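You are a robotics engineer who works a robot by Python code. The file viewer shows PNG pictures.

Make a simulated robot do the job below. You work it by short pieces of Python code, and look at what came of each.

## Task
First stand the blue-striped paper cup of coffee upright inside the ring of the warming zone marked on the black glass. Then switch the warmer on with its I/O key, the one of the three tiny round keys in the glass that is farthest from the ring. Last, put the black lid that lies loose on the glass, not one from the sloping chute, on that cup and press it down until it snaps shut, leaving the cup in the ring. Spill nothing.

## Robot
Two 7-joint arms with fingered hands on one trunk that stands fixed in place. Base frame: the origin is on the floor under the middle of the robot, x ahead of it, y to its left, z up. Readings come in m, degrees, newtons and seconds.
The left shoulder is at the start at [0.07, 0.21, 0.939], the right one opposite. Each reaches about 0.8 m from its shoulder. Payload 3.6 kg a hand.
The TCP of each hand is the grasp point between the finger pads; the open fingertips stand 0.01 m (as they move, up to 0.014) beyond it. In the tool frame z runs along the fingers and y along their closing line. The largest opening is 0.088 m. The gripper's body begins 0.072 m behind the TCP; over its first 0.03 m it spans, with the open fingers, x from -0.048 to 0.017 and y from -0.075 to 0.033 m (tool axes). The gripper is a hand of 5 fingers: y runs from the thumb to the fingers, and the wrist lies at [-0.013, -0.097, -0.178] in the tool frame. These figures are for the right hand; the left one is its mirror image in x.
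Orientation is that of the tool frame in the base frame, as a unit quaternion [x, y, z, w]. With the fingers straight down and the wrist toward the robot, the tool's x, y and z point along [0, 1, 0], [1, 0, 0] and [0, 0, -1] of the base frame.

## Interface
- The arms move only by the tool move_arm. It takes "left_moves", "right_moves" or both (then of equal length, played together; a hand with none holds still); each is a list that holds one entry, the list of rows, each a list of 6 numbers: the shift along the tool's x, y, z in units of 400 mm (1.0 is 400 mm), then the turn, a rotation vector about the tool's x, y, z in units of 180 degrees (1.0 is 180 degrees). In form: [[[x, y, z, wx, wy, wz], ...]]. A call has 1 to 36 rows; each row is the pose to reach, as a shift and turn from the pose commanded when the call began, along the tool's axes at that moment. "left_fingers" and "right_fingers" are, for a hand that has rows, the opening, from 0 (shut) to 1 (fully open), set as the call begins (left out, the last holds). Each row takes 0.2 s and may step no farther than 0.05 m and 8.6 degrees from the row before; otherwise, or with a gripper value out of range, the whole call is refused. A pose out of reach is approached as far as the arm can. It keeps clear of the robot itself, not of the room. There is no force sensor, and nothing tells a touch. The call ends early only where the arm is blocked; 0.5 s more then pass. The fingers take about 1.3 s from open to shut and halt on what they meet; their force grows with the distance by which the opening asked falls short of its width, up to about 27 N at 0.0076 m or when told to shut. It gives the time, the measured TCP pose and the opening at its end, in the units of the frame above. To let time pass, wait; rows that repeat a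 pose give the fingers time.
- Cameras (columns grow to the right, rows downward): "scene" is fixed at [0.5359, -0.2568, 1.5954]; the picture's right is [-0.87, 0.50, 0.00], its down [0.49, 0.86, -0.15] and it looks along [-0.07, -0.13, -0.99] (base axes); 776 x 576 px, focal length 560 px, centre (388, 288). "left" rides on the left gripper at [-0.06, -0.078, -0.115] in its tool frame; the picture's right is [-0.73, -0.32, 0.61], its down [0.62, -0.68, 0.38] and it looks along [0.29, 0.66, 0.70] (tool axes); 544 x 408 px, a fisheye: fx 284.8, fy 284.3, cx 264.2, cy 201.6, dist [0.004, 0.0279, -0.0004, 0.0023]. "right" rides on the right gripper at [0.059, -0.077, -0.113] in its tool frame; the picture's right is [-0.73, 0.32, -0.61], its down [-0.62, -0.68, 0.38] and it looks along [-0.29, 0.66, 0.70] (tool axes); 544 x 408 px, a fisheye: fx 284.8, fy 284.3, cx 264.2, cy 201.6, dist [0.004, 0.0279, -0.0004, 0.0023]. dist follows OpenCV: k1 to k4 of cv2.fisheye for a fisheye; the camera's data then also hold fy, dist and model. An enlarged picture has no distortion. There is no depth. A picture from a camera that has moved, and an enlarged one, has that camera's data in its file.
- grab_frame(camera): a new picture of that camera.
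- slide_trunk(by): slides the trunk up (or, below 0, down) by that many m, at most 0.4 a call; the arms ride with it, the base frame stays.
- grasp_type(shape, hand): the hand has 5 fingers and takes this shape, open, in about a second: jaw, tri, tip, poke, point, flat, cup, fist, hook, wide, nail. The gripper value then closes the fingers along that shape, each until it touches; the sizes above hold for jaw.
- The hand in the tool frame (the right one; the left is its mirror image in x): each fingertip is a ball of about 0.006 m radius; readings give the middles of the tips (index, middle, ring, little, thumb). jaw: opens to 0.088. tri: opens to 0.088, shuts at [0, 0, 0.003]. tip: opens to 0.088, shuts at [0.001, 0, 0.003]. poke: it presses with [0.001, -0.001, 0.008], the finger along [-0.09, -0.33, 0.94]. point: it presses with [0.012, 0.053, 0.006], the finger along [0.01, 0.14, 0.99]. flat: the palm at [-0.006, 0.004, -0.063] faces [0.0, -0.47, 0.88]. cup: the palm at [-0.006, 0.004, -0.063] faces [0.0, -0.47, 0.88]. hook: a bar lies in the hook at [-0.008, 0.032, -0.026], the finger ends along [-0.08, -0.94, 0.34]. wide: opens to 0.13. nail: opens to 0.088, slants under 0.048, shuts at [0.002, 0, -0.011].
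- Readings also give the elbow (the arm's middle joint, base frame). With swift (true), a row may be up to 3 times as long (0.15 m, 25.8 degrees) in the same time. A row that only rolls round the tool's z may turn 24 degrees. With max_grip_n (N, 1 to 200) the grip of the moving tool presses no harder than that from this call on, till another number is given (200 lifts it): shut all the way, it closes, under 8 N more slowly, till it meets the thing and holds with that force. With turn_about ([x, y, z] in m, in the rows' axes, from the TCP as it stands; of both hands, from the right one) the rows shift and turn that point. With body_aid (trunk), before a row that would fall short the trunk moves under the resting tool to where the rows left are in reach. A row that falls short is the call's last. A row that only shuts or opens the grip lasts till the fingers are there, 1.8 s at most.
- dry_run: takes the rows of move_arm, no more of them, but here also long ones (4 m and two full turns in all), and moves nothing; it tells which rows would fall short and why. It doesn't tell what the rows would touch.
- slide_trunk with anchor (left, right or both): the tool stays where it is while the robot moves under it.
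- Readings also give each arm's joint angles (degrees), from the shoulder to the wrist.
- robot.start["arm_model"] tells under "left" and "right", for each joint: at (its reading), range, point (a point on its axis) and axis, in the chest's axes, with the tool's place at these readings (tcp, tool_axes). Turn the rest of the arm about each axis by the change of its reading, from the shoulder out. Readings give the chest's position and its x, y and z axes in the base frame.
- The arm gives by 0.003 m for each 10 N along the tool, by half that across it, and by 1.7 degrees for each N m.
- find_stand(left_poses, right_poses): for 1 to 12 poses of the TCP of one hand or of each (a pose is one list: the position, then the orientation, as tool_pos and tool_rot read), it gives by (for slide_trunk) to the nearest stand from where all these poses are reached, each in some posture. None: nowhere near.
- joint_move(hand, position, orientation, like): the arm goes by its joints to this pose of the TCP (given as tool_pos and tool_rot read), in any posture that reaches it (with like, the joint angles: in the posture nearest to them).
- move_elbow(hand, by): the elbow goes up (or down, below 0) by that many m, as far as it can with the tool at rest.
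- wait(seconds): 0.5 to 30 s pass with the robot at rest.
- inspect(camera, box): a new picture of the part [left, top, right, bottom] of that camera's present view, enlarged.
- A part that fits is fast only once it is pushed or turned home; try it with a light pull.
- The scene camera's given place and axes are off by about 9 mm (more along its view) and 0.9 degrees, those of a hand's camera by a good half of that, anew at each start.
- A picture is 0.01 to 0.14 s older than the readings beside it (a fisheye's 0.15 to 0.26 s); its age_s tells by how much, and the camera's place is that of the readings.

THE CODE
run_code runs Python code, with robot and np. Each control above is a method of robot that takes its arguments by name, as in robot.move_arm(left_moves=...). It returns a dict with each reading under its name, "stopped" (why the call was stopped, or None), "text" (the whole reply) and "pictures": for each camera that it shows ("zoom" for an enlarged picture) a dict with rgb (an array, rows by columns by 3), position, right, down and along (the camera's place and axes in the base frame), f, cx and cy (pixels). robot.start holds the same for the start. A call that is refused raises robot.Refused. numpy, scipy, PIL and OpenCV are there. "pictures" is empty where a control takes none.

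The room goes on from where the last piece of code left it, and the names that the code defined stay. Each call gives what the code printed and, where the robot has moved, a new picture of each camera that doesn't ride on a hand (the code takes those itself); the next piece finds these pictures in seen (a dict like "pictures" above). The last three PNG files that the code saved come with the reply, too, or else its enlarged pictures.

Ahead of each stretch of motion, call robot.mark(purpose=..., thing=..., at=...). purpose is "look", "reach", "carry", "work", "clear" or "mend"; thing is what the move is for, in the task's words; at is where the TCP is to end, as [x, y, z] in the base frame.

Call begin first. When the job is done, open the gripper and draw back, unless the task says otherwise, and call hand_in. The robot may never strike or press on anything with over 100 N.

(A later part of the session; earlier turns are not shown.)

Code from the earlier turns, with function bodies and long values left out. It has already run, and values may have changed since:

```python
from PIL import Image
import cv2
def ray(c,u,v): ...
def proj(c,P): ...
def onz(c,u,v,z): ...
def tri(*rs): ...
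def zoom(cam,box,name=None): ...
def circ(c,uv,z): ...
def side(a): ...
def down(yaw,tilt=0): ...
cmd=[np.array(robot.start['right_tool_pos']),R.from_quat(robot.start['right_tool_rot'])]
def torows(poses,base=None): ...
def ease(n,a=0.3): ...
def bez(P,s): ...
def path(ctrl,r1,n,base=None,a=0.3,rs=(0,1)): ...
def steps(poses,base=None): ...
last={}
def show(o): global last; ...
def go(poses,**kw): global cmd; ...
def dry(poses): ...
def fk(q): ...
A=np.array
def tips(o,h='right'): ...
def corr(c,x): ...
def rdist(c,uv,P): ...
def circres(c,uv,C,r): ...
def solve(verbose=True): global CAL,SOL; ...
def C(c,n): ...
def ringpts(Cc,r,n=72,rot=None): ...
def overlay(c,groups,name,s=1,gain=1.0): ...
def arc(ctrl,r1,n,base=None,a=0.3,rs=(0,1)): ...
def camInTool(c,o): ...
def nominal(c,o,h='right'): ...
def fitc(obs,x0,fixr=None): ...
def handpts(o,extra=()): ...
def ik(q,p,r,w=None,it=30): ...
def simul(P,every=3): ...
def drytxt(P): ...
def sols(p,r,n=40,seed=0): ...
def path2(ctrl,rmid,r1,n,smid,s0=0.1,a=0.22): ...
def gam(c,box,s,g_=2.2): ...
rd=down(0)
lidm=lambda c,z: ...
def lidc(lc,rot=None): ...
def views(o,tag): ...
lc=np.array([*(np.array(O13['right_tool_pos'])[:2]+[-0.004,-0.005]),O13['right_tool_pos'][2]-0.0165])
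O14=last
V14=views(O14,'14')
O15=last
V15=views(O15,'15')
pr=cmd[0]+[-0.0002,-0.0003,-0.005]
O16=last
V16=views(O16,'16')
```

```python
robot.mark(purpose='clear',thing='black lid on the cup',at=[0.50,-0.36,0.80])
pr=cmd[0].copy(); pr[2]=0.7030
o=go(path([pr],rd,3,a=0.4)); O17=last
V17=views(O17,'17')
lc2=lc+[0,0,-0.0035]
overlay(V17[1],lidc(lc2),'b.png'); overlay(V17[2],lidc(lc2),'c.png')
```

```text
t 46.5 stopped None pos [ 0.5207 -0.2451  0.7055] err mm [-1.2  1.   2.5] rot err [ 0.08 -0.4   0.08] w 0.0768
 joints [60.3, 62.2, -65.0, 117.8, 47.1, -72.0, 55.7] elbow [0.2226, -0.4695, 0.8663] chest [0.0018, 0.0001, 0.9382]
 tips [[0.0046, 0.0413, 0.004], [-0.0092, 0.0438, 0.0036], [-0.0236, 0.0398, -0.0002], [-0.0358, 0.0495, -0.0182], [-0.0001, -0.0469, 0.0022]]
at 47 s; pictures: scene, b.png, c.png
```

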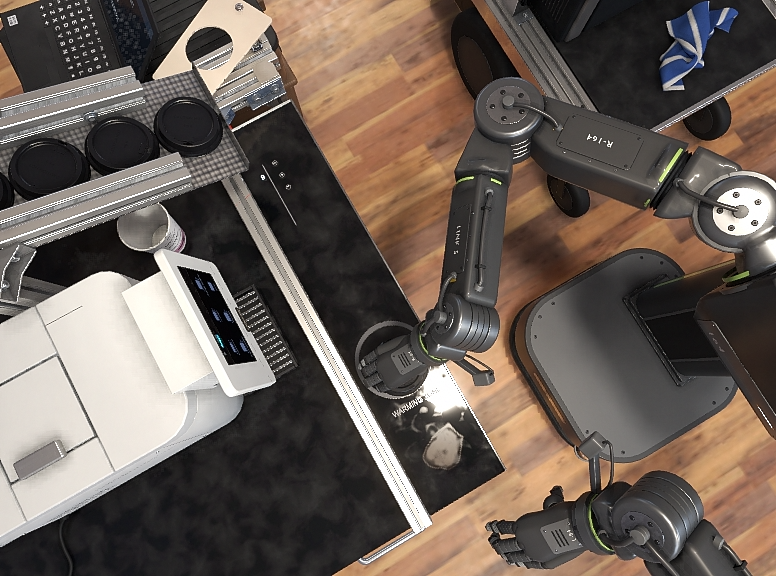

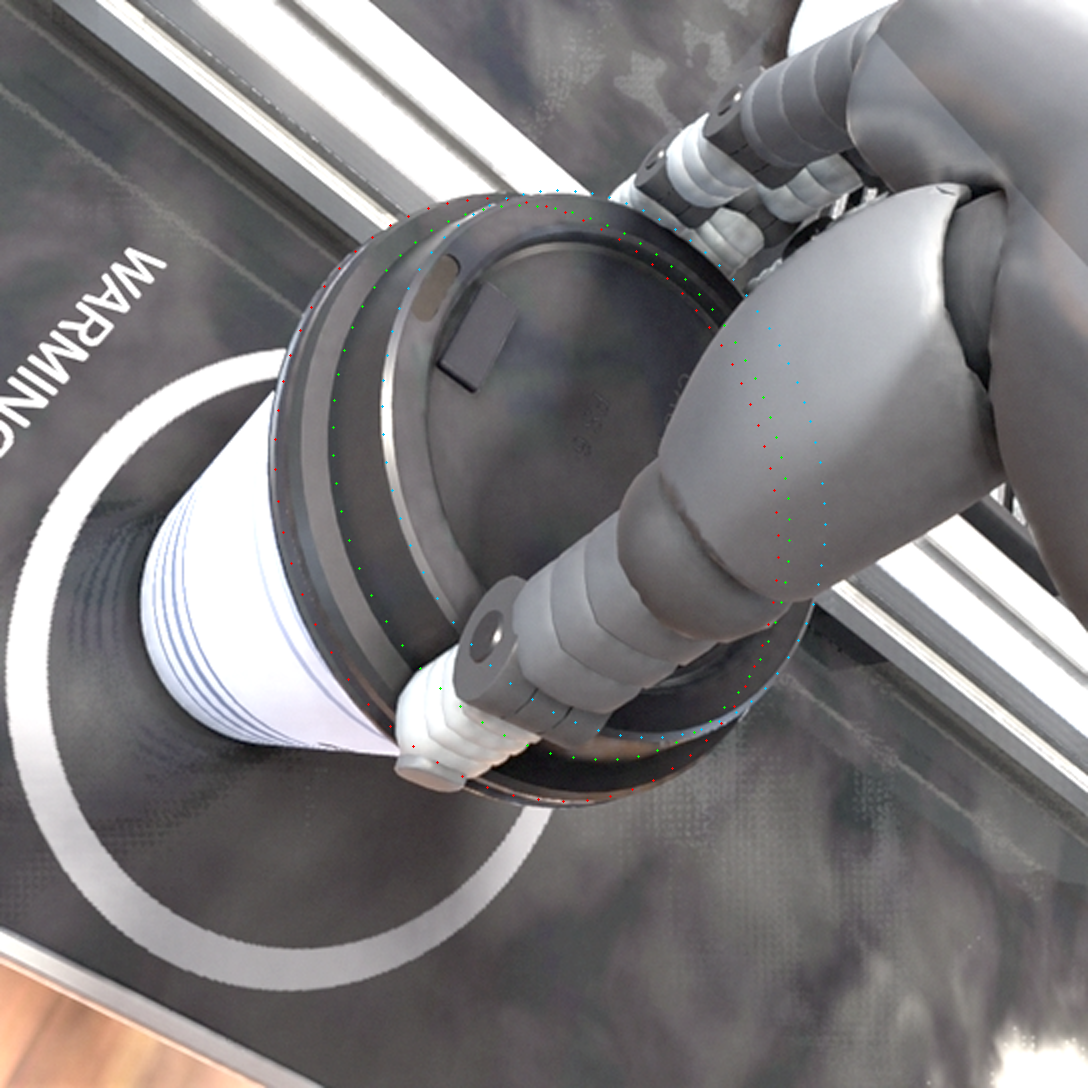

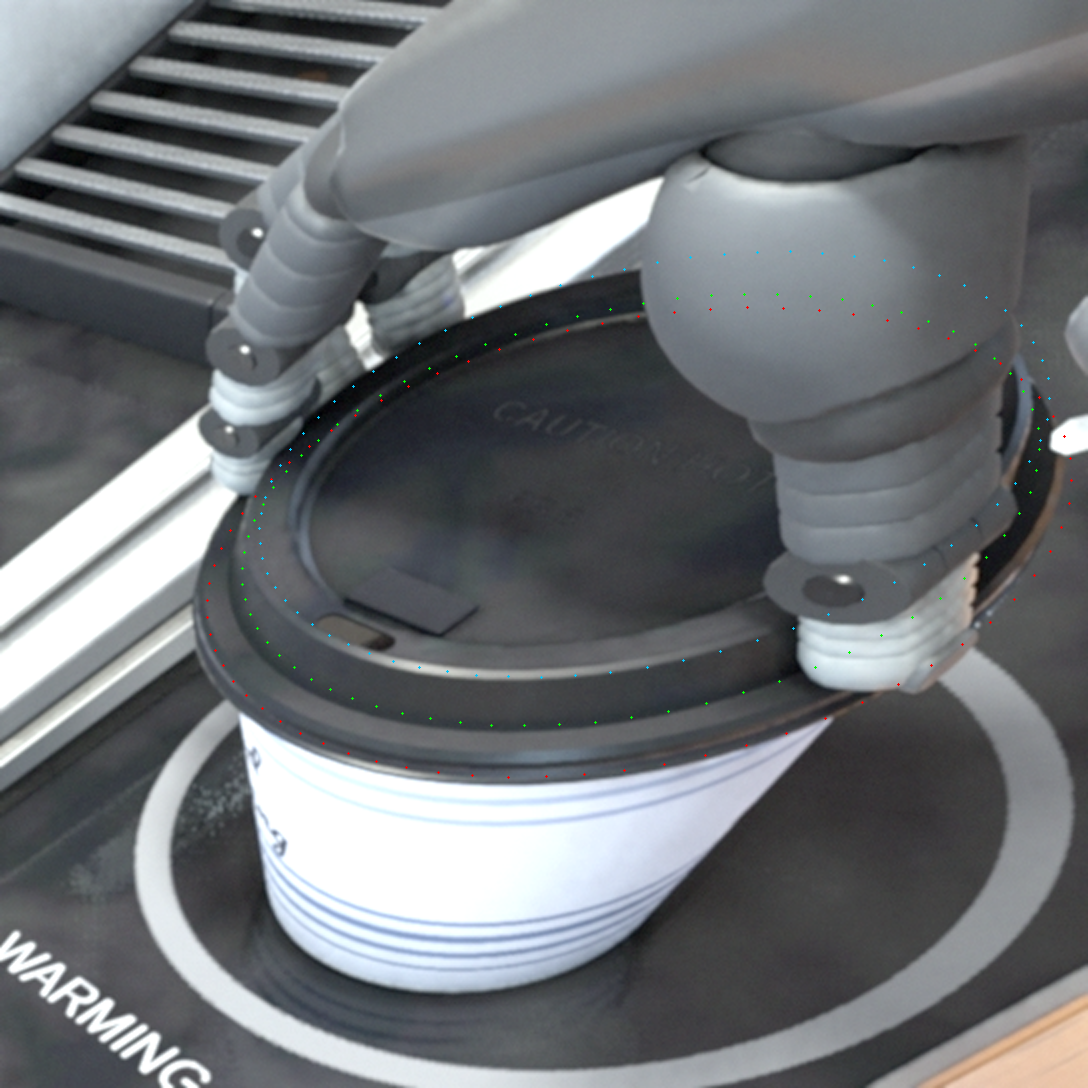

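```python
end=A([0.42,-0.39,0.775])
robot.mark(purpose='clear',thing='black lid on the cup',at=[float(x) for x in end])
p0=cmd[0].copy()
P=arc([p0+[0,0,0.05],p0+[0,-0.01,0.075],end],down(0,10),10,a=0.35,rs=(0.3,1)); print(steps(P))
t=drytxt(P); print(t)
if t.startswith('every'):
    o=go([tuple(cmd)],right_fingers=0.9)
    o=go(P); O18=last
    V18=views(O18,'18')
    SF=zoom('scene',[335,300,455,420]); GF=gam(C(SF,'S'),(0,0,776,576),1,2.0); Image.fromarray(GF['rgb']).save('a.png')
    overlay(V18[2],lidc(lc2),'c.png')
    RF=robot.grab_frame(camera='right')['pictures']['right']; Image.fromarray(RF['rgb']).resize((1088,816),Image.LANCZOS).save('b.png')
```

```text
(np.float64(0.033628472552349936), np.float64(2.1978021978021984))
every row is in reach
t 48.2 stopped None pos [ 0.5209 -0.2462  0.7031] err mm [-1.  -0.1  0.1] rot err [ 0.08 -0.08  0.16] w 0.1186
 joints [60.2, 62.3, -65.1, 117.9, 47.2, -72.0, 55.7] elbow [0.2172, -0.4699, 0.8664] chest [0.002, -0.0001, 0.9385]
 tips [[0.0057, 0.0647, -0.0068], [-0.0092, 0.0643, -0.0058], [-0.0235, 0.0646, -0.0085], [-0.0366, 0.0623, -0.0284], [-0.0005, -0.0649, -0.0078]]
t 50.9 stopped None pos [ 0.4198 -0.3882  0.7753] err mm [-0.2  1.8  0.3] rot err [-0.01  0.43  0.16] w 0.1186
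 joints [62.2, 105.5, -67.4, 133.0, 61.5, -43.3, 43.8] elbow [0.0244, -0.5141, 0.9772] chest [0.0017, -0.0028, 0.9402]
 tips [[0.0057, 0.0647, -0.0068], [-0.0092, 0.0643, -0.0058], [-0.0235, 0.0646, -0.0085], [-0.0369, 0.0614, -0.0266], [-0.0005, -0.0649, -0.0078]]
at 51 s; pictures: scene, a.png, c.png, b.png
```

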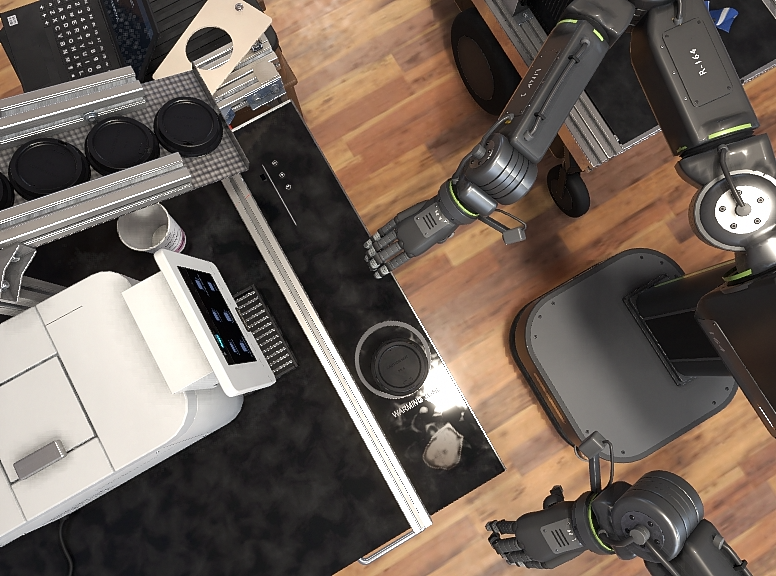

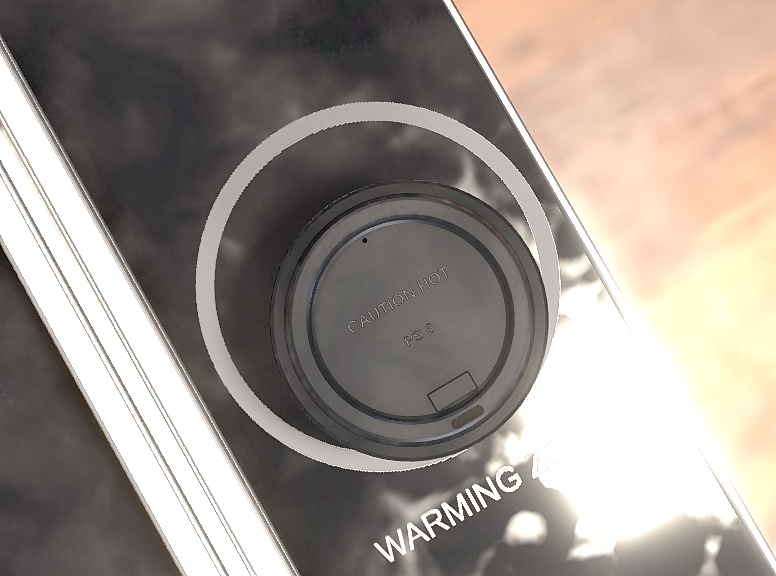

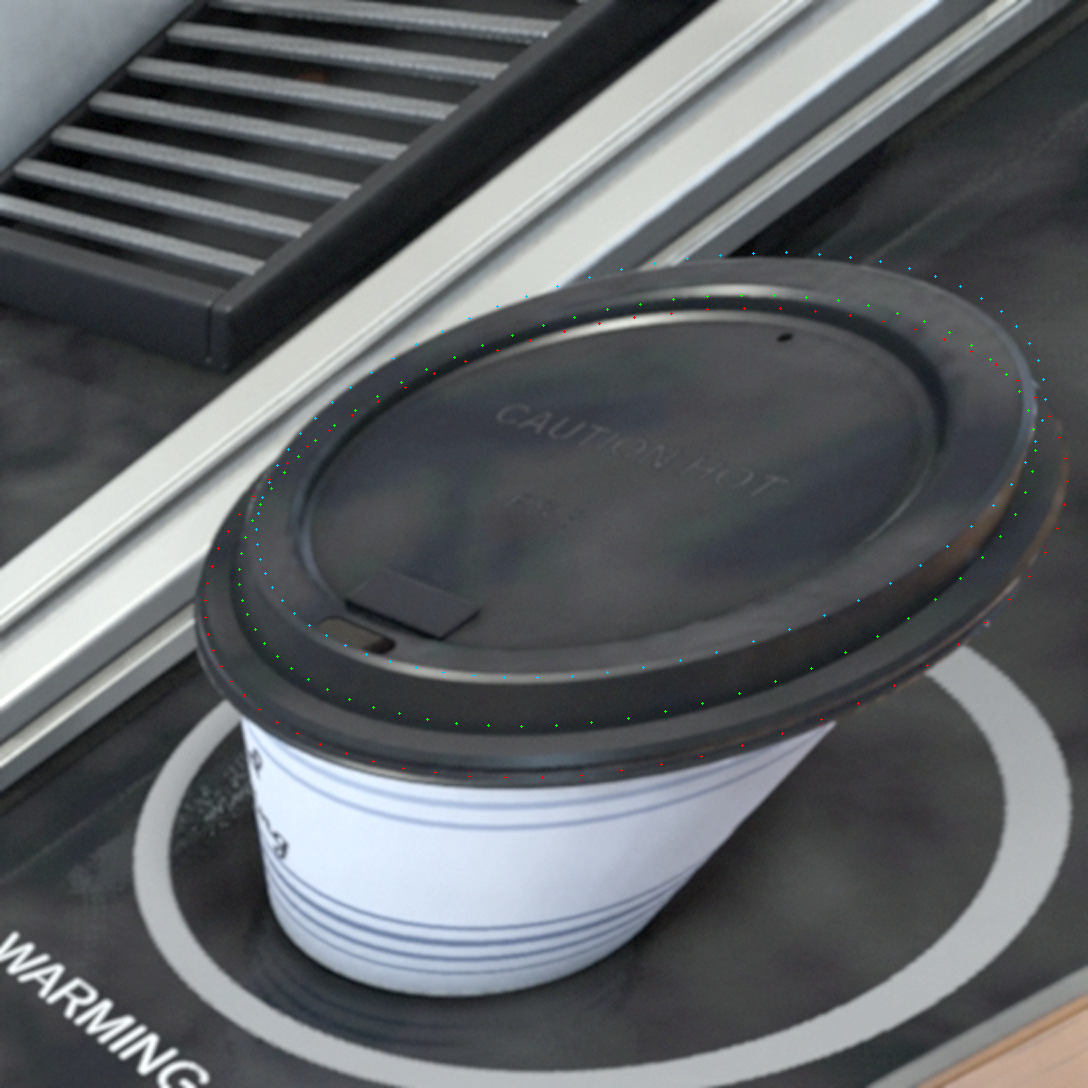

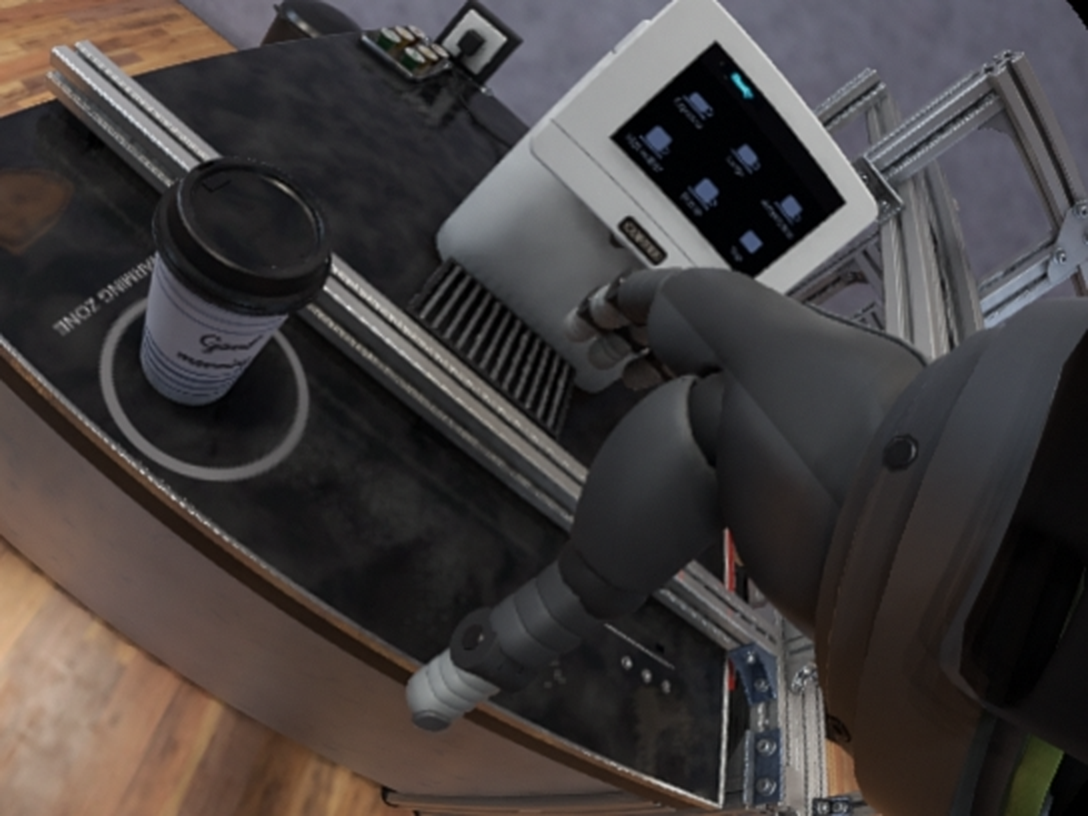

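```python
ims=[]
for i in range(6):
    o=robot.wait(seconds=0.6)
    z=zoom('scene',[250,155,300,200]); ims.append(cv2.resize(z['rgb'],(388,288))); print(o['clock'])
Image.fromarray(np.vstack([np.hstack(ims[:3]),np.hstack(ims[3:])])).save('a.png')
print('lid',circ(C(SF,'S'),[(270,320),(550,320),(410,180),(410,461)],0.691),'ring',SOL['ring'])
```

```text
51.5
52.1
52.7
53.3
53.9
54.5
lid (array([ 0.5187, -0.2512,  0.0471]), 0.0001) ring [ 0.52054286 -0.26799413  0.57971991  0.06948061]
at 54 s; pictures: scene, a.png
```

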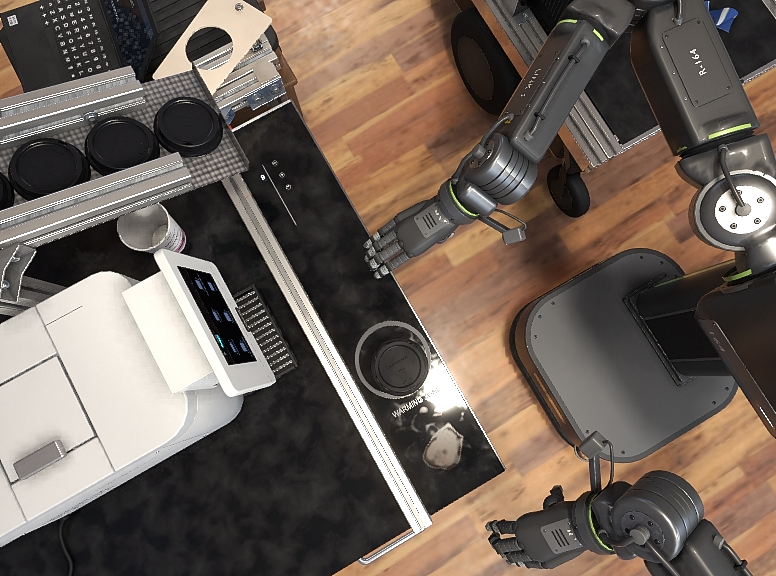

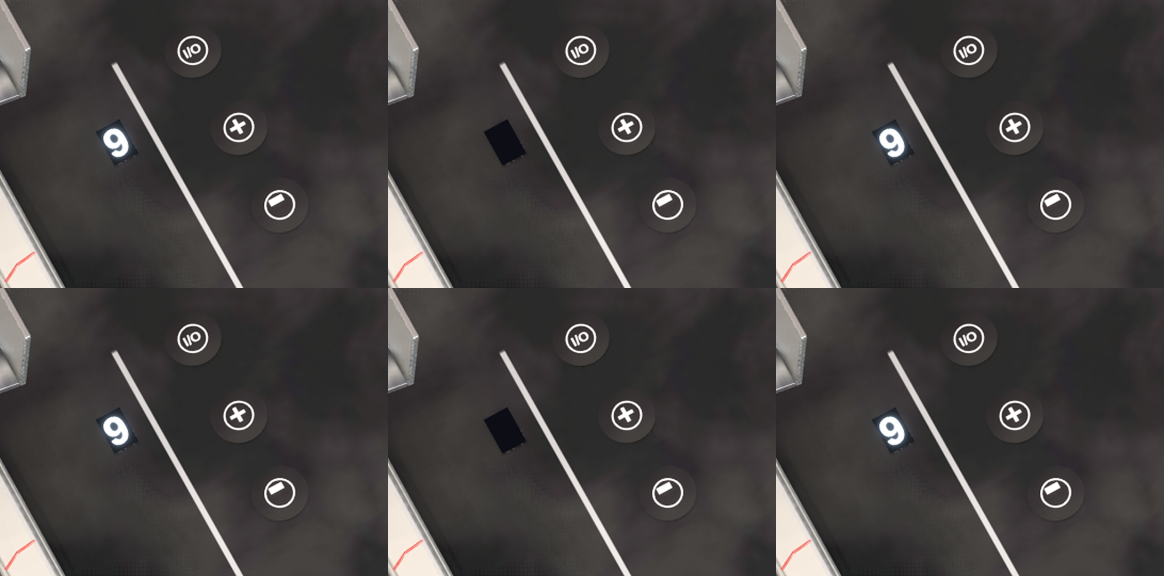

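Request:
hand_in()

```text
Handed in.
```

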